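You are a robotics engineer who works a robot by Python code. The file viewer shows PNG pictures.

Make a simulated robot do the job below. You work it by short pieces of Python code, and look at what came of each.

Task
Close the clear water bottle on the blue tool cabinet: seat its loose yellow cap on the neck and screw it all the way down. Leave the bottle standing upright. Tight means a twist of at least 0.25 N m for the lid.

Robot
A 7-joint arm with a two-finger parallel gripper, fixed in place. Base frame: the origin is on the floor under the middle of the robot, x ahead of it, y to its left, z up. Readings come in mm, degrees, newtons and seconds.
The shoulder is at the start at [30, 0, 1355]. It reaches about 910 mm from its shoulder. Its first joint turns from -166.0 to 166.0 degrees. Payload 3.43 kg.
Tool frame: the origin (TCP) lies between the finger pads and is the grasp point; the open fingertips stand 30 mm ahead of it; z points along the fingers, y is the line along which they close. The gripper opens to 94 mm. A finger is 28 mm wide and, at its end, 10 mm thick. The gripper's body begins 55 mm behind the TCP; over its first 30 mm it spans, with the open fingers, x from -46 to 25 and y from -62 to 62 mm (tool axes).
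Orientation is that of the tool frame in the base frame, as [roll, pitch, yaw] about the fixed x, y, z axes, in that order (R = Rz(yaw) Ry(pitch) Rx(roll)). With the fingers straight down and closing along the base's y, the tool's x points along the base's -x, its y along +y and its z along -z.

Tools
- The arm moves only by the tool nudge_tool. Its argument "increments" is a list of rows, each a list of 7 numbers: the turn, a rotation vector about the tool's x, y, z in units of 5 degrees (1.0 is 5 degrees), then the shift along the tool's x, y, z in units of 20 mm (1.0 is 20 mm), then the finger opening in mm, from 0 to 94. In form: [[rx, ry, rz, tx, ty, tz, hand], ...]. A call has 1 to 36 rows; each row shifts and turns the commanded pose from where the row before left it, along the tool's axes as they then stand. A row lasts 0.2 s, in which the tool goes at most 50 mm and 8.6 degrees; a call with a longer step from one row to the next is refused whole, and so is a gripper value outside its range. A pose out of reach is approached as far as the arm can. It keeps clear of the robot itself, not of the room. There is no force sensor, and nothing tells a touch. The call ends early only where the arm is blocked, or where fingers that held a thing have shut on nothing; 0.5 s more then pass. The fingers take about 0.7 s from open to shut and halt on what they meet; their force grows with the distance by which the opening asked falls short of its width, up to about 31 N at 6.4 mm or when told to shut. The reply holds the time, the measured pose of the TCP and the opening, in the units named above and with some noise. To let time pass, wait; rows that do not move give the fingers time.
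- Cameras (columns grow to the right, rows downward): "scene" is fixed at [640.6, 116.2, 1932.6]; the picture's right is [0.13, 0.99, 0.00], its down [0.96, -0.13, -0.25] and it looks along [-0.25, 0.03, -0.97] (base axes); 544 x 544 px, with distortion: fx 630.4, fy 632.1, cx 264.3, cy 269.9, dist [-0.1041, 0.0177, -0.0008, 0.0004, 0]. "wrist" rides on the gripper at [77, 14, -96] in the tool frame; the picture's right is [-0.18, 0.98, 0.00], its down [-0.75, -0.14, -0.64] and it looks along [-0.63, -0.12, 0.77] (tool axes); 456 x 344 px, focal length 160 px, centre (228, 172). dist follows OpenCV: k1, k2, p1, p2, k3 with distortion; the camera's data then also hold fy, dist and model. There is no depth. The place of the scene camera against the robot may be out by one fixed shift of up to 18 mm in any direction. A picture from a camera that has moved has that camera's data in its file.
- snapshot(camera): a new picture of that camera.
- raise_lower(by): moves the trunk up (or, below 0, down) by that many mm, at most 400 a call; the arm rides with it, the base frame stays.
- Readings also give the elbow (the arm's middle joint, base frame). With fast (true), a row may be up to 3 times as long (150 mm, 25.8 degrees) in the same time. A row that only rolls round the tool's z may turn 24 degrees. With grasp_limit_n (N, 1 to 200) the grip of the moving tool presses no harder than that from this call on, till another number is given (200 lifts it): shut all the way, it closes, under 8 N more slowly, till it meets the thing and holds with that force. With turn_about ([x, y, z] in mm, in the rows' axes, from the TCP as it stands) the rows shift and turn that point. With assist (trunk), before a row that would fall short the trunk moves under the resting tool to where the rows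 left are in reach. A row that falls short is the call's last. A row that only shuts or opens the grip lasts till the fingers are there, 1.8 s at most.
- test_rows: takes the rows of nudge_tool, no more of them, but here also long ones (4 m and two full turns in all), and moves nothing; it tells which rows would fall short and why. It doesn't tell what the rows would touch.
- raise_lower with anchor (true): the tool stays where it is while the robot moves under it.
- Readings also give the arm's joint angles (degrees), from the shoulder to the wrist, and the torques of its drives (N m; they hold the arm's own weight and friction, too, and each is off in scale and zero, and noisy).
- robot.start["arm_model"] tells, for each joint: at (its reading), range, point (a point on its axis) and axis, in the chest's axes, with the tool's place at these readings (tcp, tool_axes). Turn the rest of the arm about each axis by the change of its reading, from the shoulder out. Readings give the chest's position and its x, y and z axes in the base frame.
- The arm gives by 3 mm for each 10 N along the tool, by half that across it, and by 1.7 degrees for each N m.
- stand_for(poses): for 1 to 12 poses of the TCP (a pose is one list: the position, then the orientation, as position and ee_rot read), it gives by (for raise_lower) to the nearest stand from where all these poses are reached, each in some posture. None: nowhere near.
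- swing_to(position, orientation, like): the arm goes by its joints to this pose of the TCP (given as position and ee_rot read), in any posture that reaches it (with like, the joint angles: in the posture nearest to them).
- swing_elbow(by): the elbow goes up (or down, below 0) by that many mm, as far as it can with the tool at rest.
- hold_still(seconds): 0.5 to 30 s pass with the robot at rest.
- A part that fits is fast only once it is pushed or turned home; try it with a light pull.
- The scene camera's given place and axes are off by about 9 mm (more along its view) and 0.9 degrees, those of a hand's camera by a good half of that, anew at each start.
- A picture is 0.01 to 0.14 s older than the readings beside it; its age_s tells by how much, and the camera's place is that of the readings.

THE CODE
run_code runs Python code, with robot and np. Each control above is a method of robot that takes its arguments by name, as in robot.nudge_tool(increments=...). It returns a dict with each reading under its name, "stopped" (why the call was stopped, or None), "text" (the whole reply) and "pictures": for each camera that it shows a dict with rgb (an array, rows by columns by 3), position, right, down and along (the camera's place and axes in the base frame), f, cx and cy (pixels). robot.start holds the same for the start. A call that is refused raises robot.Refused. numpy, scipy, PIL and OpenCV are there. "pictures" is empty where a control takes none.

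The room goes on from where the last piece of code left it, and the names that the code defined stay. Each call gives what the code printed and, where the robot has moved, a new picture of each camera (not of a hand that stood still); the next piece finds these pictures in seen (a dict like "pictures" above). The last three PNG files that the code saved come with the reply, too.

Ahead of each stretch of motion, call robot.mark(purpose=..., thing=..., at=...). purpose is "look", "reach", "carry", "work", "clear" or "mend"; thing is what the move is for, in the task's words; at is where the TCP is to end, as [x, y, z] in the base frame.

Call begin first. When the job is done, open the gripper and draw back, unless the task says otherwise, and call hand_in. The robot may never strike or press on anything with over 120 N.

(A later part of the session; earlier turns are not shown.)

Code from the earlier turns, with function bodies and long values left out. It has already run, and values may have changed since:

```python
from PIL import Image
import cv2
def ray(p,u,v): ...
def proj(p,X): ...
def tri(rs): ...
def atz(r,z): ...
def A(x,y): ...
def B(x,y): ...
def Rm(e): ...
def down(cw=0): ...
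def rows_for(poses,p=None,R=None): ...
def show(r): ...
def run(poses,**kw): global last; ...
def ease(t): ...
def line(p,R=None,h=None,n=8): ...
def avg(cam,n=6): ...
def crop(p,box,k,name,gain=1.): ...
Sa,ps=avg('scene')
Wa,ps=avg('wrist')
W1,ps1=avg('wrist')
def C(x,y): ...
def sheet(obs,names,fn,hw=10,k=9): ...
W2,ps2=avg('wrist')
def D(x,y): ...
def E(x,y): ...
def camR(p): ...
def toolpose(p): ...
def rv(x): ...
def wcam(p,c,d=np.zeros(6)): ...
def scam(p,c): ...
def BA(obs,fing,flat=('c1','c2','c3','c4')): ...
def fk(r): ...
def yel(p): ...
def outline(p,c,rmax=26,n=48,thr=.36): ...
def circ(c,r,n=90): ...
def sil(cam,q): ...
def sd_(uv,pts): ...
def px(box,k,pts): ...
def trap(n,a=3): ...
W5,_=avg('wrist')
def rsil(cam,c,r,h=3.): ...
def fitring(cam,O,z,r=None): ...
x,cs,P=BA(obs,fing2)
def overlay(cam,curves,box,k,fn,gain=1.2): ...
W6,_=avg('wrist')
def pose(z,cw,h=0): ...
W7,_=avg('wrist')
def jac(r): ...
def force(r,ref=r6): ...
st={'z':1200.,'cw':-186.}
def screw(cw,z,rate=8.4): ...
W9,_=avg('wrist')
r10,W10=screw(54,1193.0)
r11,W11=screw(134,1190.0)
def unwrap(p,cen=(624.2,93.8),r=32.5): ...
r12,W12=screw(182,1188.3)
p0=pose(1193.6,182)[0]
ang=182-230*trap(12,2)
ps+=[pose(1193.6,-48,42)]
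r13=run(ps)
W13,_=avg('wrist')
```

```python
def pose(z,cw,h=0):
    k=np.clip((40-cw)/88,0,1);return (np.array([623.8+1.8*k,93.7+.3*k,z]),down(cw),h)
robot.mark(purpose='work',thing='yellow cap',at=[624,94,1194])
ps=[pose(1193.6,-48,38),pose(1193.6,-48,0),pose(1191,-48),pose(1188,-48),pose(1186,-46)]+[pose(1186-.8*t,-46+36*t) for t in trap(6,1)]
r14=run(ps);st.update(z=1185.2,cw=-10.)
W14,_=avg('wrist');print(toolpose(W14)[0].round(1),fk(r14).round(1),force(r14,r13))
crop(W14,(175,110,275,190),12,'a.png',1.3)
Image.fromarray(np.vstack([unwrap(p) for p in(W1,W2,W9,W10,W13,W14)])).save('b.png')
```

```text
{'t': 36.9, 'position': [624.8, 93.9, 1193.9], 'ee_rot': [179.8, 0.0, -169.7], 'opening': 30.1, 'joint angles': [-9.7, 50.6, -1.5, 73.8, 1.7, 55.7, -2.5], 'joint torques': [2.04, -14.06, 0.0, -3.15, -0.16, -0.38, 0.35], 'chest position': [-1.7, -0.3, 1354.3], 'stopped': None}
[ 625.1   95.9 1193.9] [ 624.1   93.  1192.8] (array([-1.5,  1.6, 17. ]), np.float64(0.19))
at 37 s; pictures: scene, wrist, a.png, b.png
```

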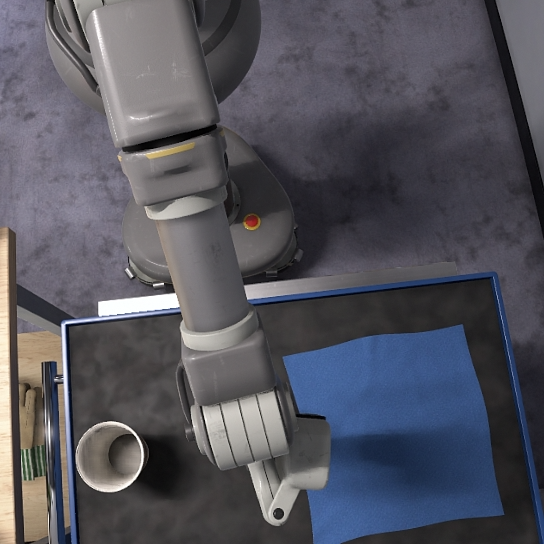

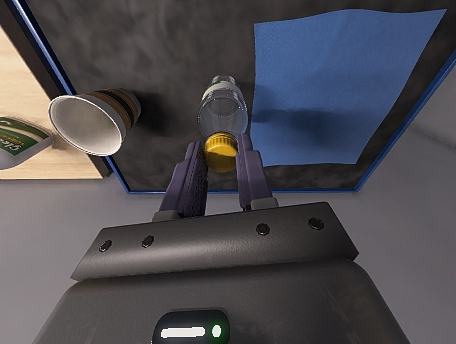

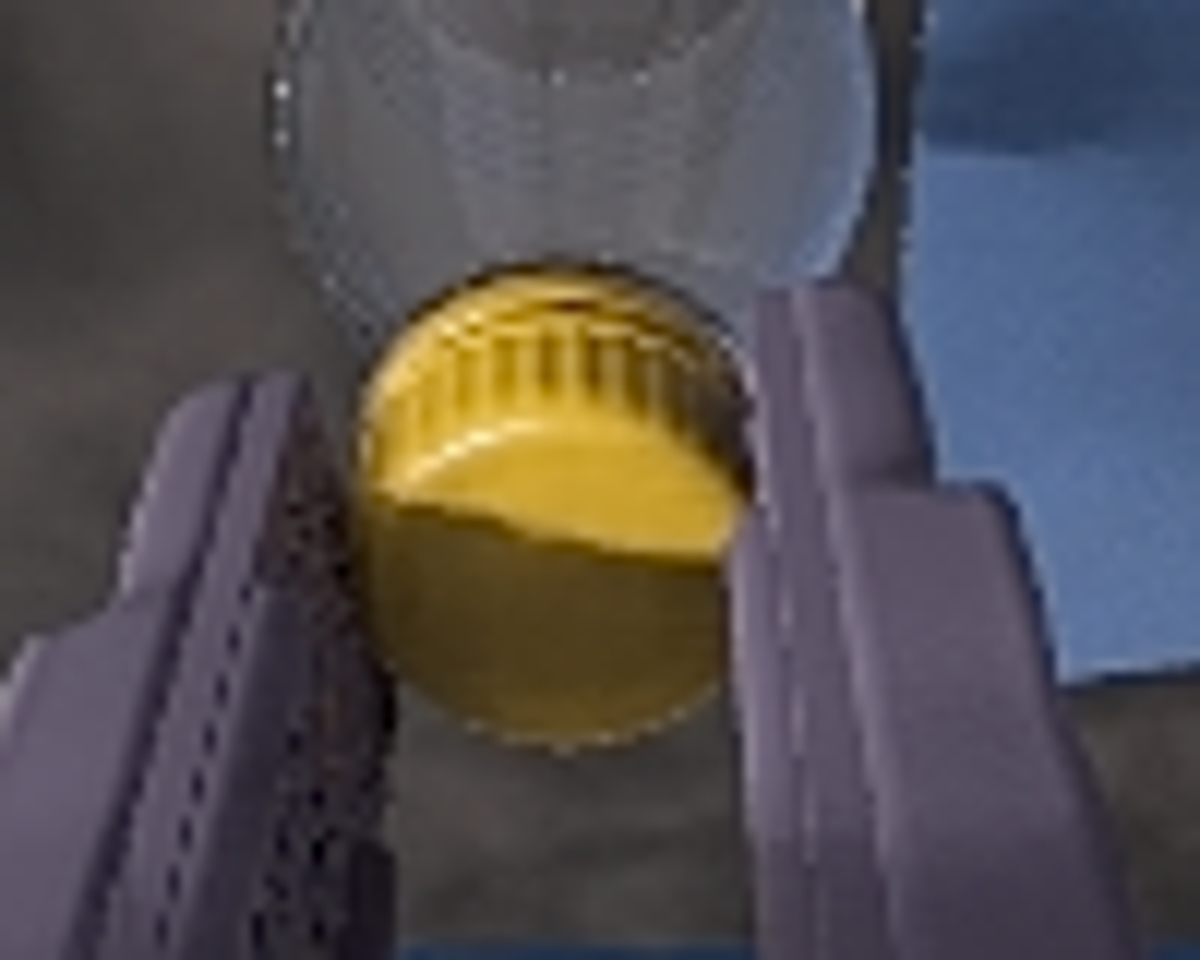

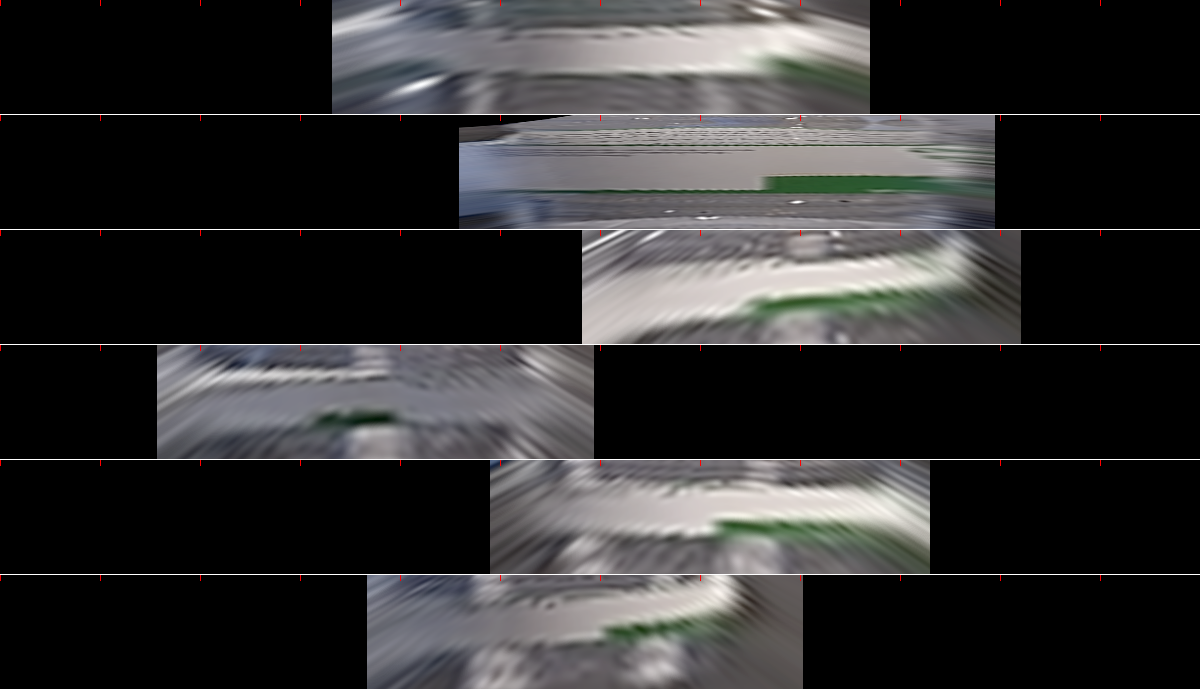

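```python
robot.mark(purpose='work',thing='yellow cap',at=[624,94,1193])
r15=run(line([624.2,94.3,1177.0],down(-10),n=5))
W15,_=avg('wrist');print(toolpose(W15)[0].round(1),fk(r15).round(1),force(r15,r13))
crop(W15,(175,110,275,190),12,'a.png',1.3)
```

```text
{'t': 38.0, 'position': [624.7, 94.1, 1193.8], 'ee_rot': [-180.0, 0.3, -169.8], 'opening': 30.1, 'joint angles': [-10.0, 50.7, -1.6, 73.7, 1.5, 55.5, -2.1], 'joint torques': [1.21, -4.48, 1.01, 1.15, -0.01, -0.4, 0.3], 'chest position': [-2.6, -1.1, 1355.4], 'stopped': None}
[ 625.1   94.9 1194.2] [ 624.    94.1 1193.4] (array([-1.6,  0.5, 32.4]), np.float64(0.14))
at 38 s; pictures: scene, wrist, a.png
```

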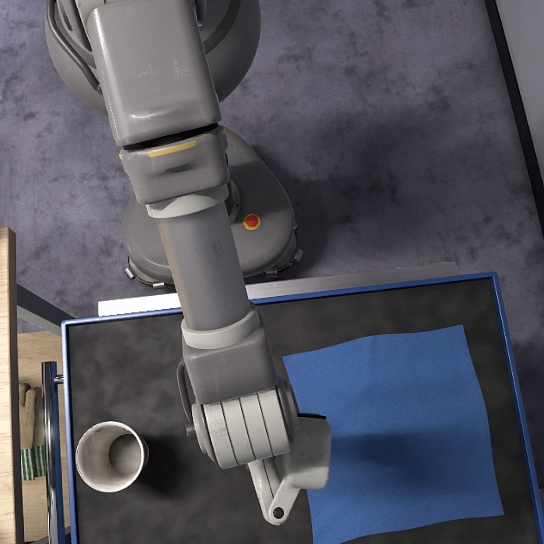

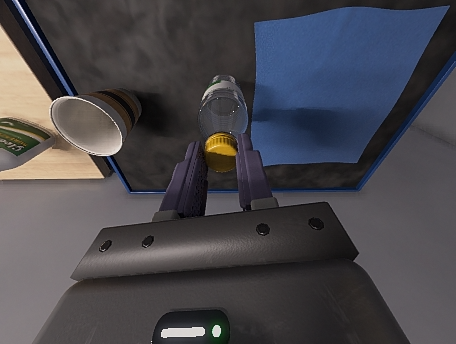

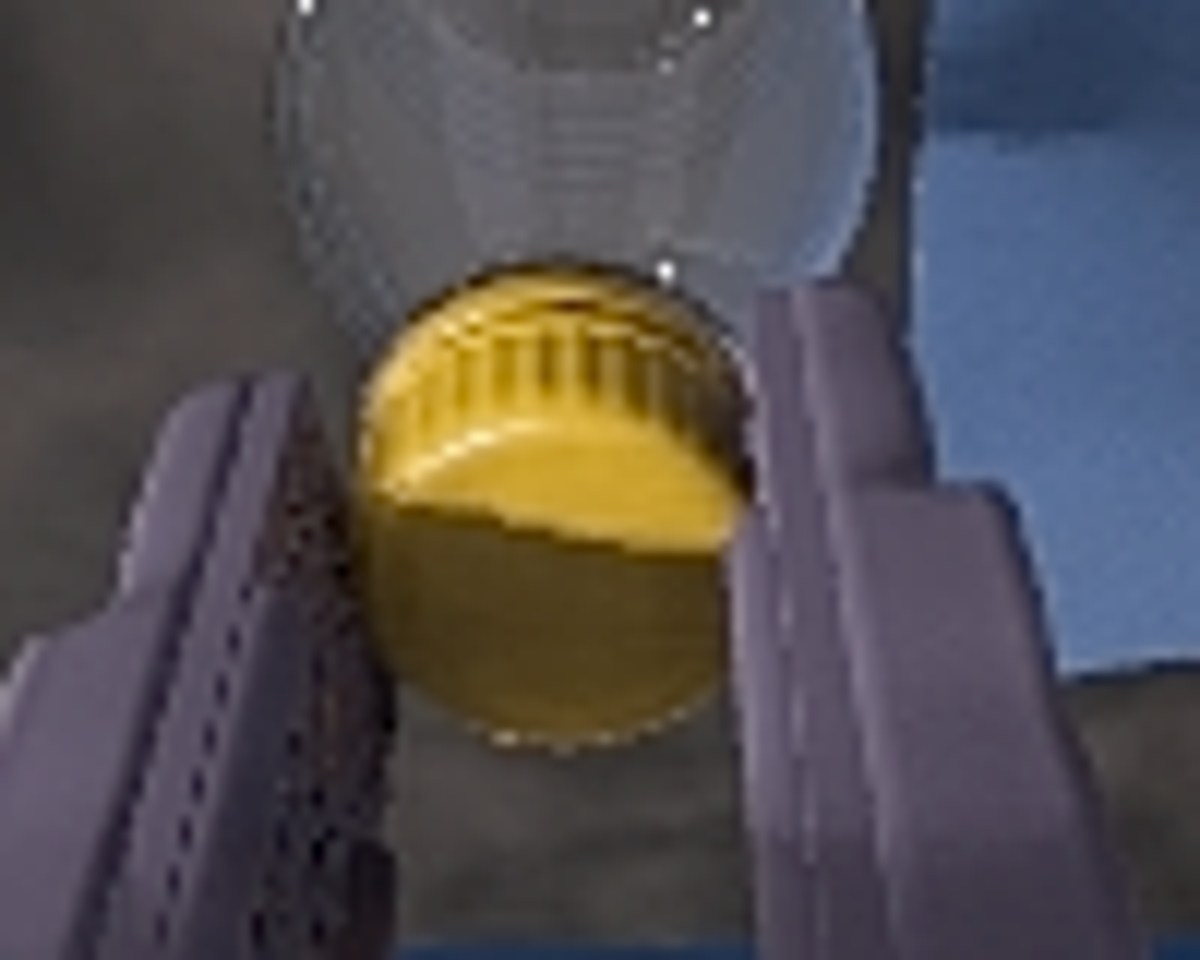

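```python
robot.mark(purpose='work',thing='yellow cap',at=[624,94,1193])
r16=run(line([623.4,94.3,1176.0],down(14),n=7))
W16,_=avg('wrist');print(toolpose(W16)[0].round(1),fk(r16).round(1),force(r16,r13))
crop(W16,(175,110,275,190),12,'a.png',1.3)
Image.fromarray(np.vstack([unwrap(p) for p in(W2,W13,W14,W15,W16)])).save('b.png')
```

```text
{'t': 39.8, 'position': [624.4, 93.7, 1193.5], 'ee_rot': [179.7, 0.6, 166.9], 'opening': 30.1, 'joint angles': [-13.0, 50.7, -6.9, 74.1, 6.6, 55.1, 17.9], 'joint torques': [1.53, -2.91, 1.03, 1.63, 0.31, -0.08, 0.44], 'chest position': [-2.9, -1.0, 1355.3], 'stopped': None}
[ 625.    94.6 1194.7] [ 623.8   93.6 1193.1] (array([-0.6,  0.2, 33.6]), np.float64(0.28))
at 40 s; pictures: scene, wrist, a.png, b.png
```

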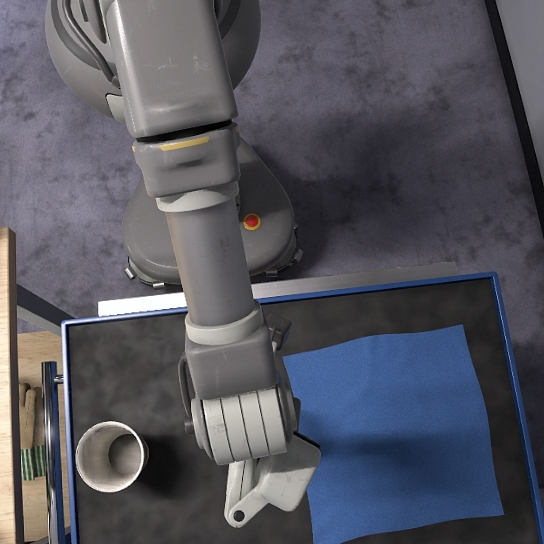

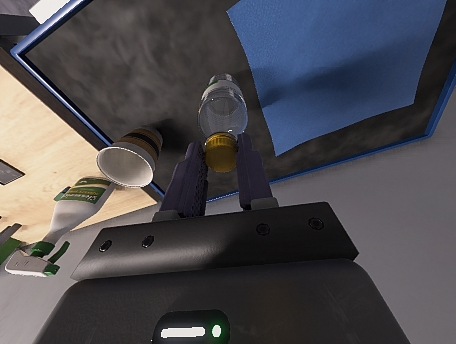

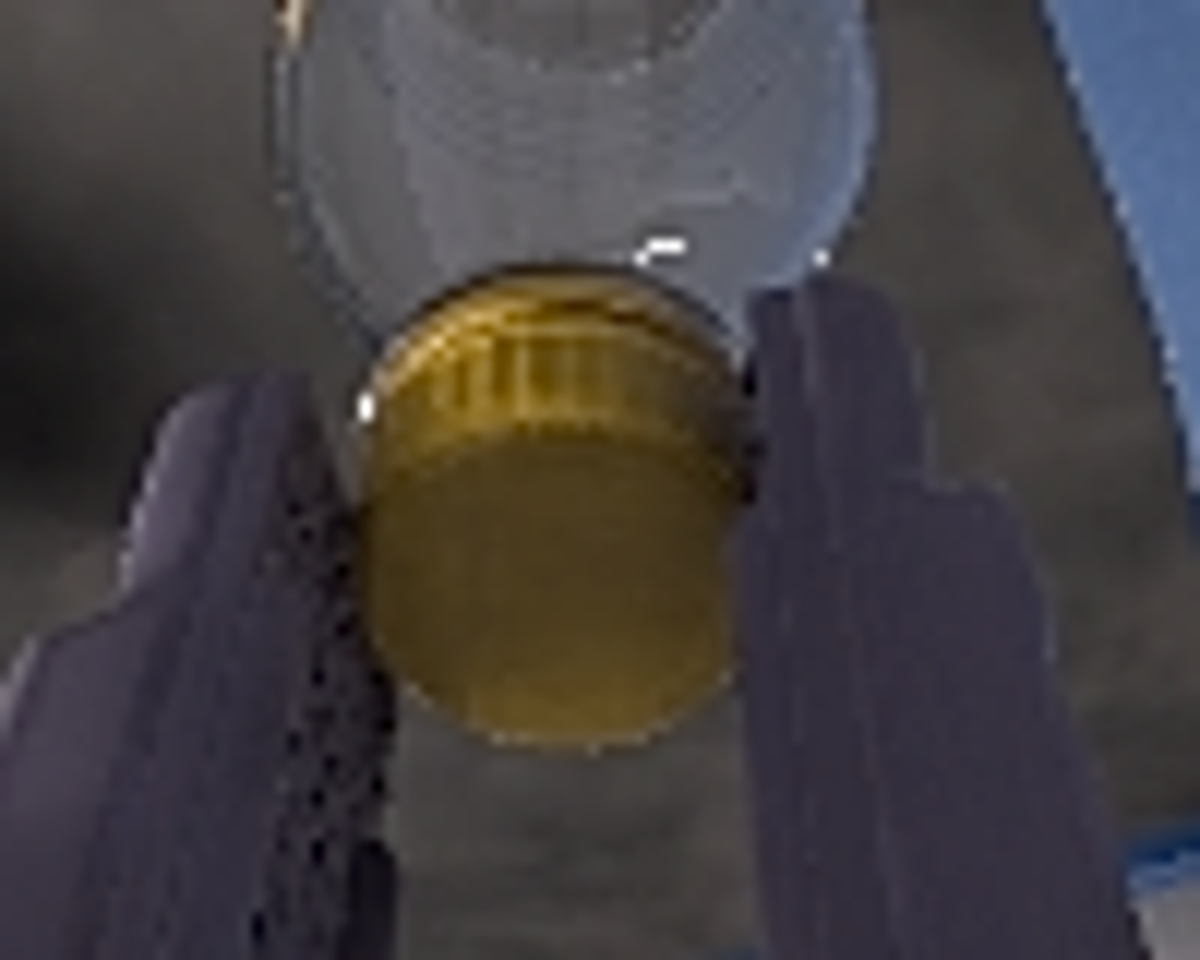

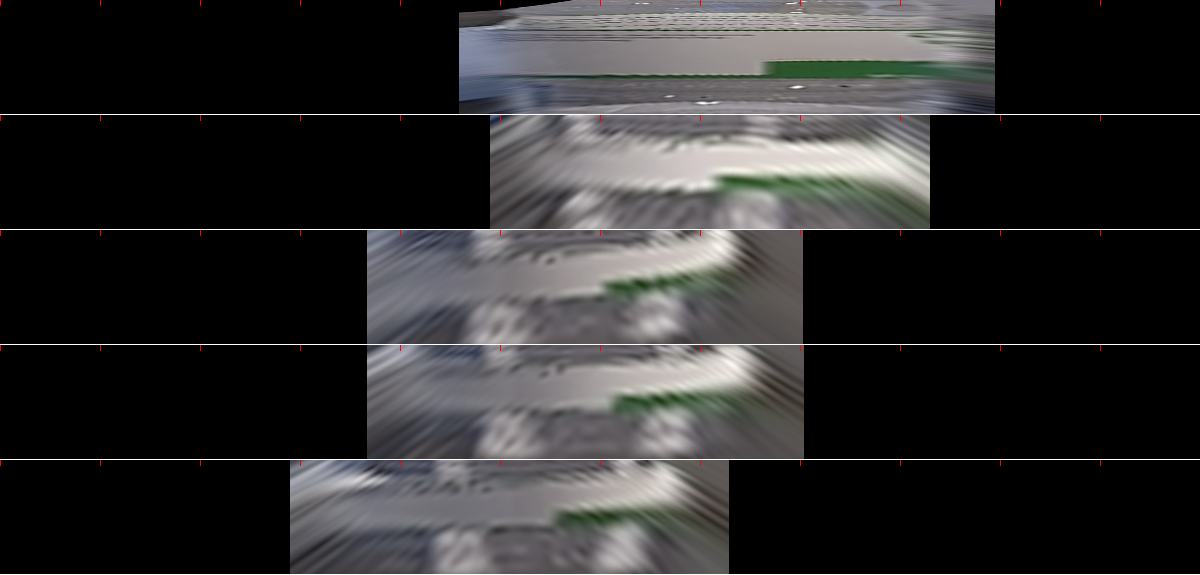

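```python
robot.mark(purpose='work',thing='yellow cap',at=[624,94,1193])
ps=[(np.array([623.2,94.1,z]),down(a),0) for z,a in[(1174.5,14),(1172.5,14),(1171.3,15),(1171,17.5),(1171,21),(1171,24.5),(1171,27),(1171,28)]]
r17=run(ps)
W17,_=avg('wrist');print(toolpose(W17)[0].round(1),fk(r17).round(1),force(r17,r13))
crop(W17,(175,110,275,190),12,'a.png',1.3)
Image.fromarray(np.vstack([unwrap(p) for p in(W13,W15,W16,W17)])).save('b.png')
```

```text
{'t': 41.7, 'position': [623.9, 93.5, 1190.5], 'ee_rot': [179.5, 0.9, 152.9], 'opening': 30.5, 'joint angles': [-15.0, 51.0, -10.2, 74.7, 9.7, 54.2, 30.0], 'joint torques': [1.36, -1.84, 1.57, 3.06, 0.43, 0.26, 0.54], 'chest position': [-2.8, -1.1, 1355.3], 'stopped': None}
[ 623.8   95.  1189.7] [ 623.8   93.6 1189.2] (array([ 0.7,  0. , 35.9]), np.float64(0.38))
at 42 s; pictures: scene, wrist, a.png, b.png
```

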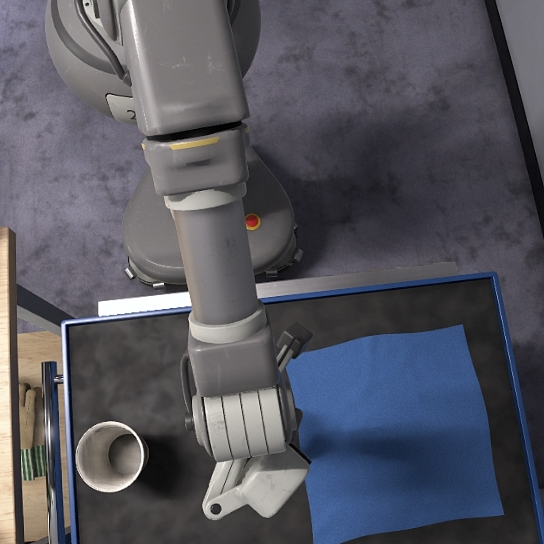

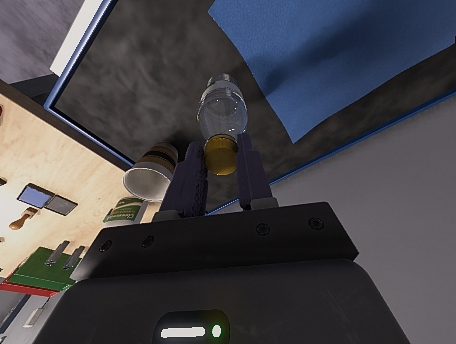

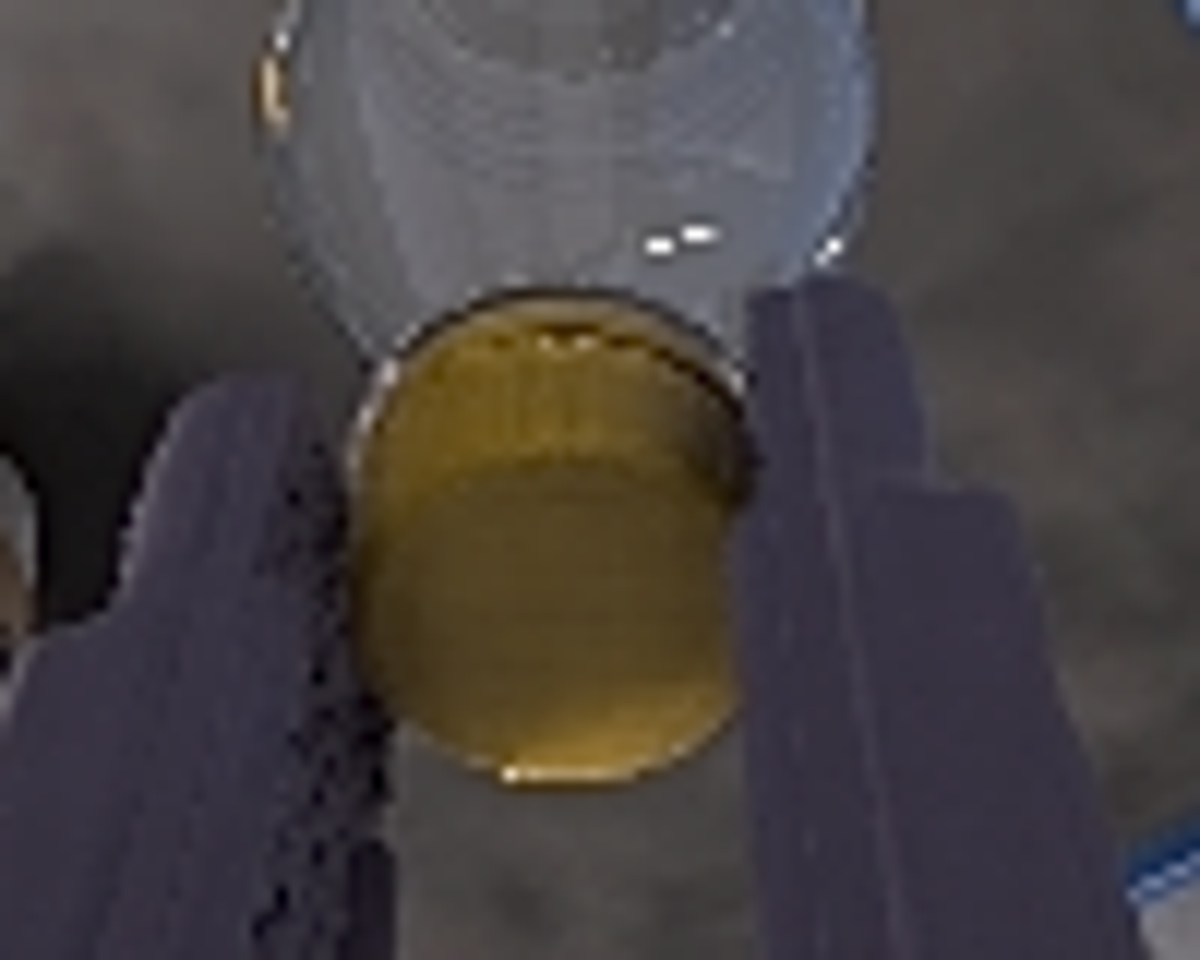

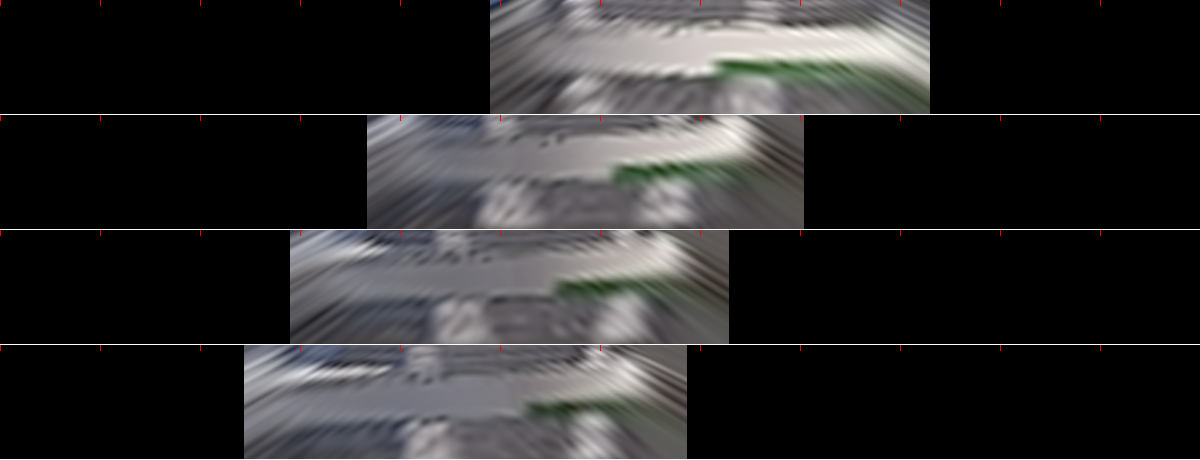

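```python
robot.mark(purpose='clear',thing='clear water bottle',at=[520,135,1280])
ps=[(np.array([xx,94.,z]),down(27.5),h) for xx,z,h in[(623.3,1175,0),(623.6,1181,0),(623.9,1186,0),(624,1188.7,0),(624,1188.7,60)]]
Pb=np.array([[624,94,1188.7],[624,94,1275],[600,104,1280],[520,135,1280]])
ps+=[((1-t)**3*Pb[0]+3*t*(1-t)**2*Pb[1]+3*t*t*(1-t)*Pb[2]+t**3*Pb[3],down(27.5),min(94,66+60*t)) for t in ease(np.arange(1,11)/10)]
r18=run(ps)
W18,_=avg('wrist');S18,_=avg('scene')
c=wcam(W18,x[:6]);u=proj(c,P['ring'])[0].round().astype(int);print(u)
overlay(c,[(circ(P['ring']-[0,0,1.5],16.3,40),(255,0,0)),(circ(P['ring']+[0,0,14.5],15.5,40),(0,255,0))],(u[0]-22,u[1]-20,u[0]+22,u[1]+24),20,'a.png',1.1)
crop(W18,(u[0]-50,u[1]-80,u[0]+50,u[1]+25),9,'b.png',1.1)
Image.fromarray(np.vstack([Sa['rgb'][300:,40:],S18['rgb'][300:,40:]])).resize((1008,976),Image.BICUBIC).save('c.png')
```

```text
{'t': 45.8, 'position': [520.5, 136.4, 1281.8], 'ee_rot': [179.8, 0.1, 152.5], 'opening': 94.2, 'joint angles': [-25.1, 30.3, -13.2, 95.9, 8.3, 54.6, 36.5], 'joint torques': [1.24, -19.11, 0.21, -7.98, 0.02, -0.12, 0.13], 'chest position': [0.7, -0.8, 1353.6], 'stopped': None}
[241 175]
at 46 s; pictures: scene, wrist, a.png, b.png, c.png
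```

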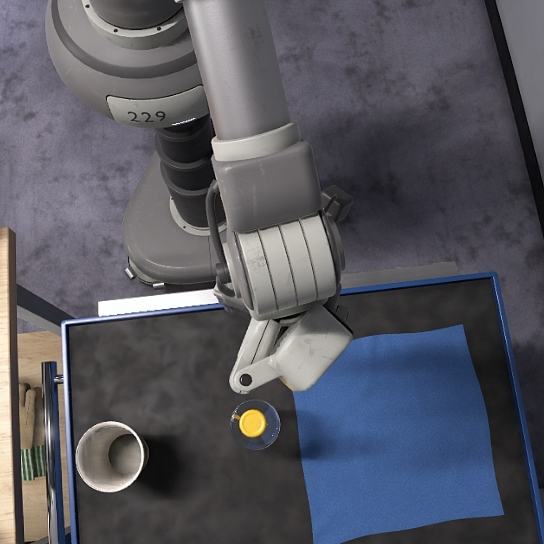

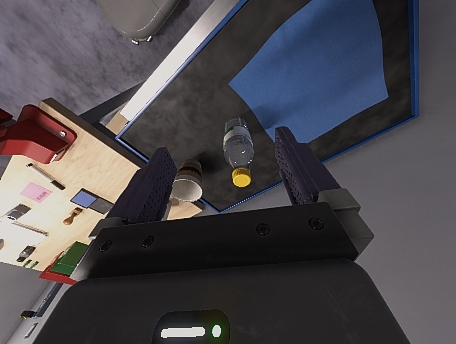

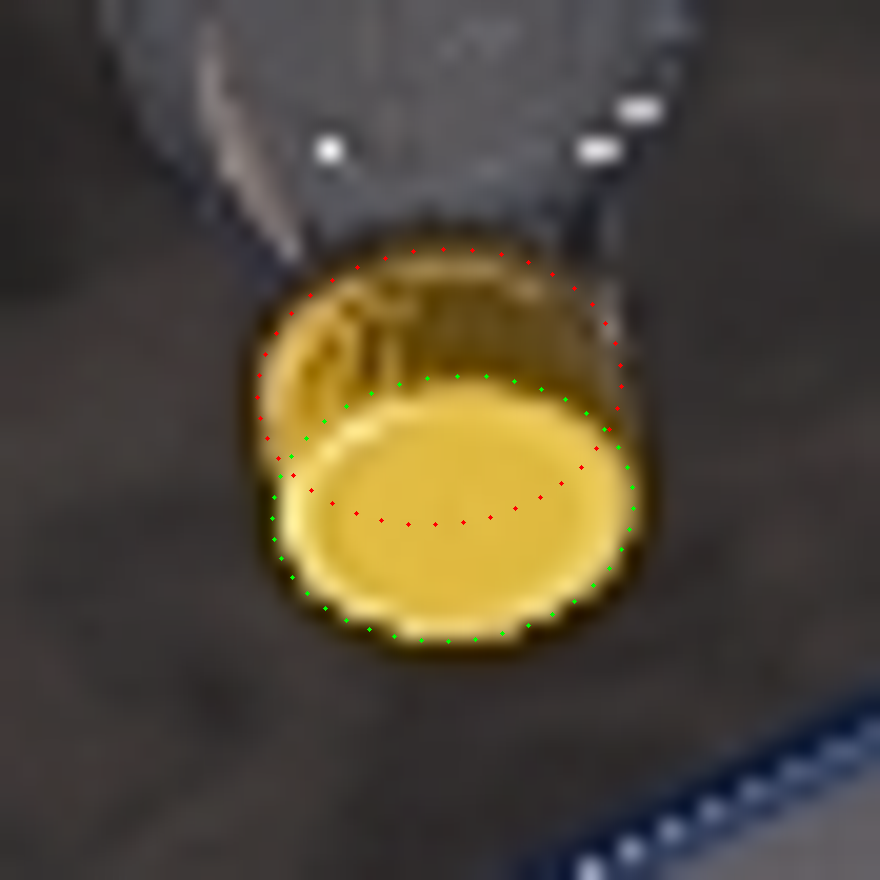

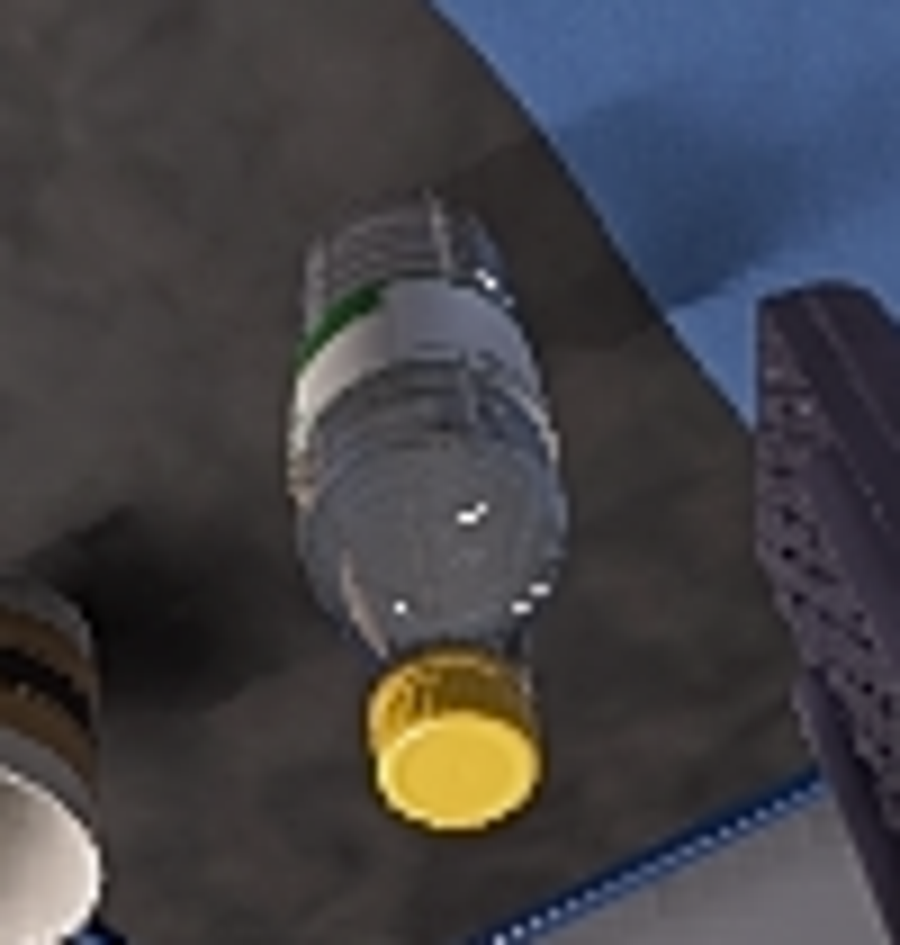

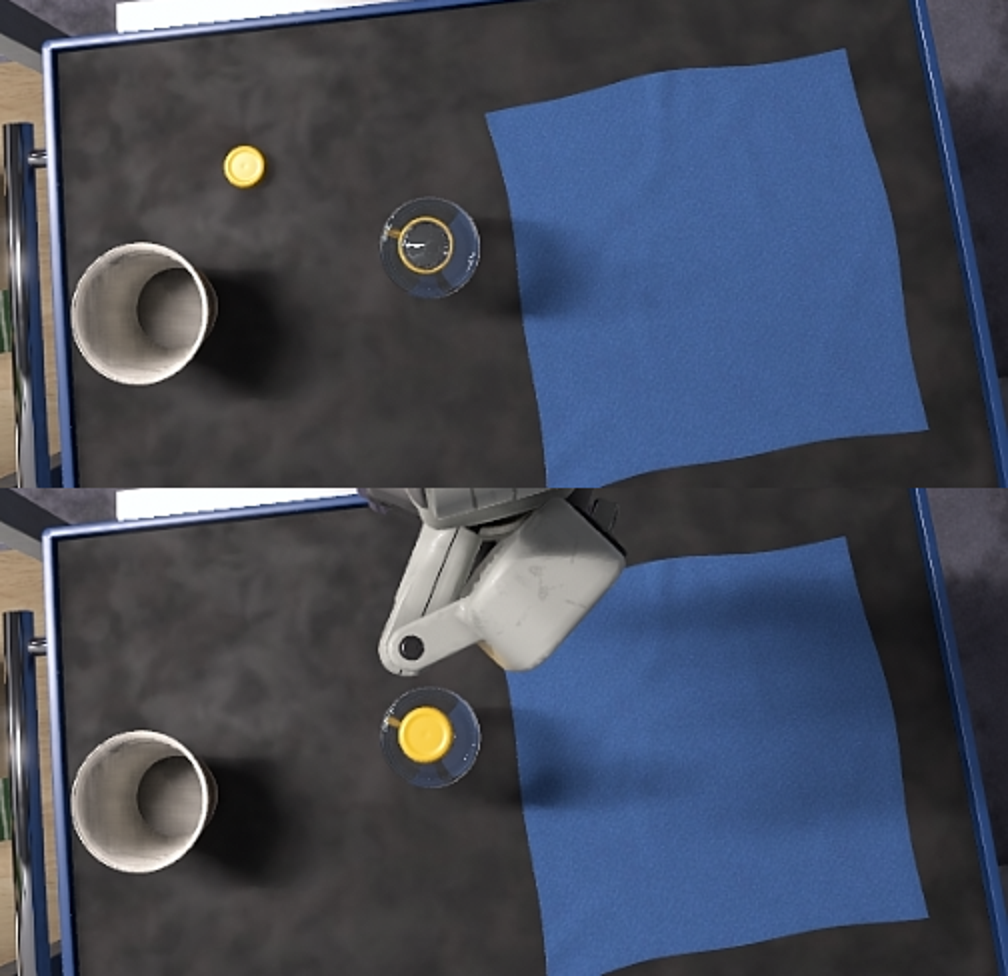

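Request:
hand_in()

```text
Handed in.
```

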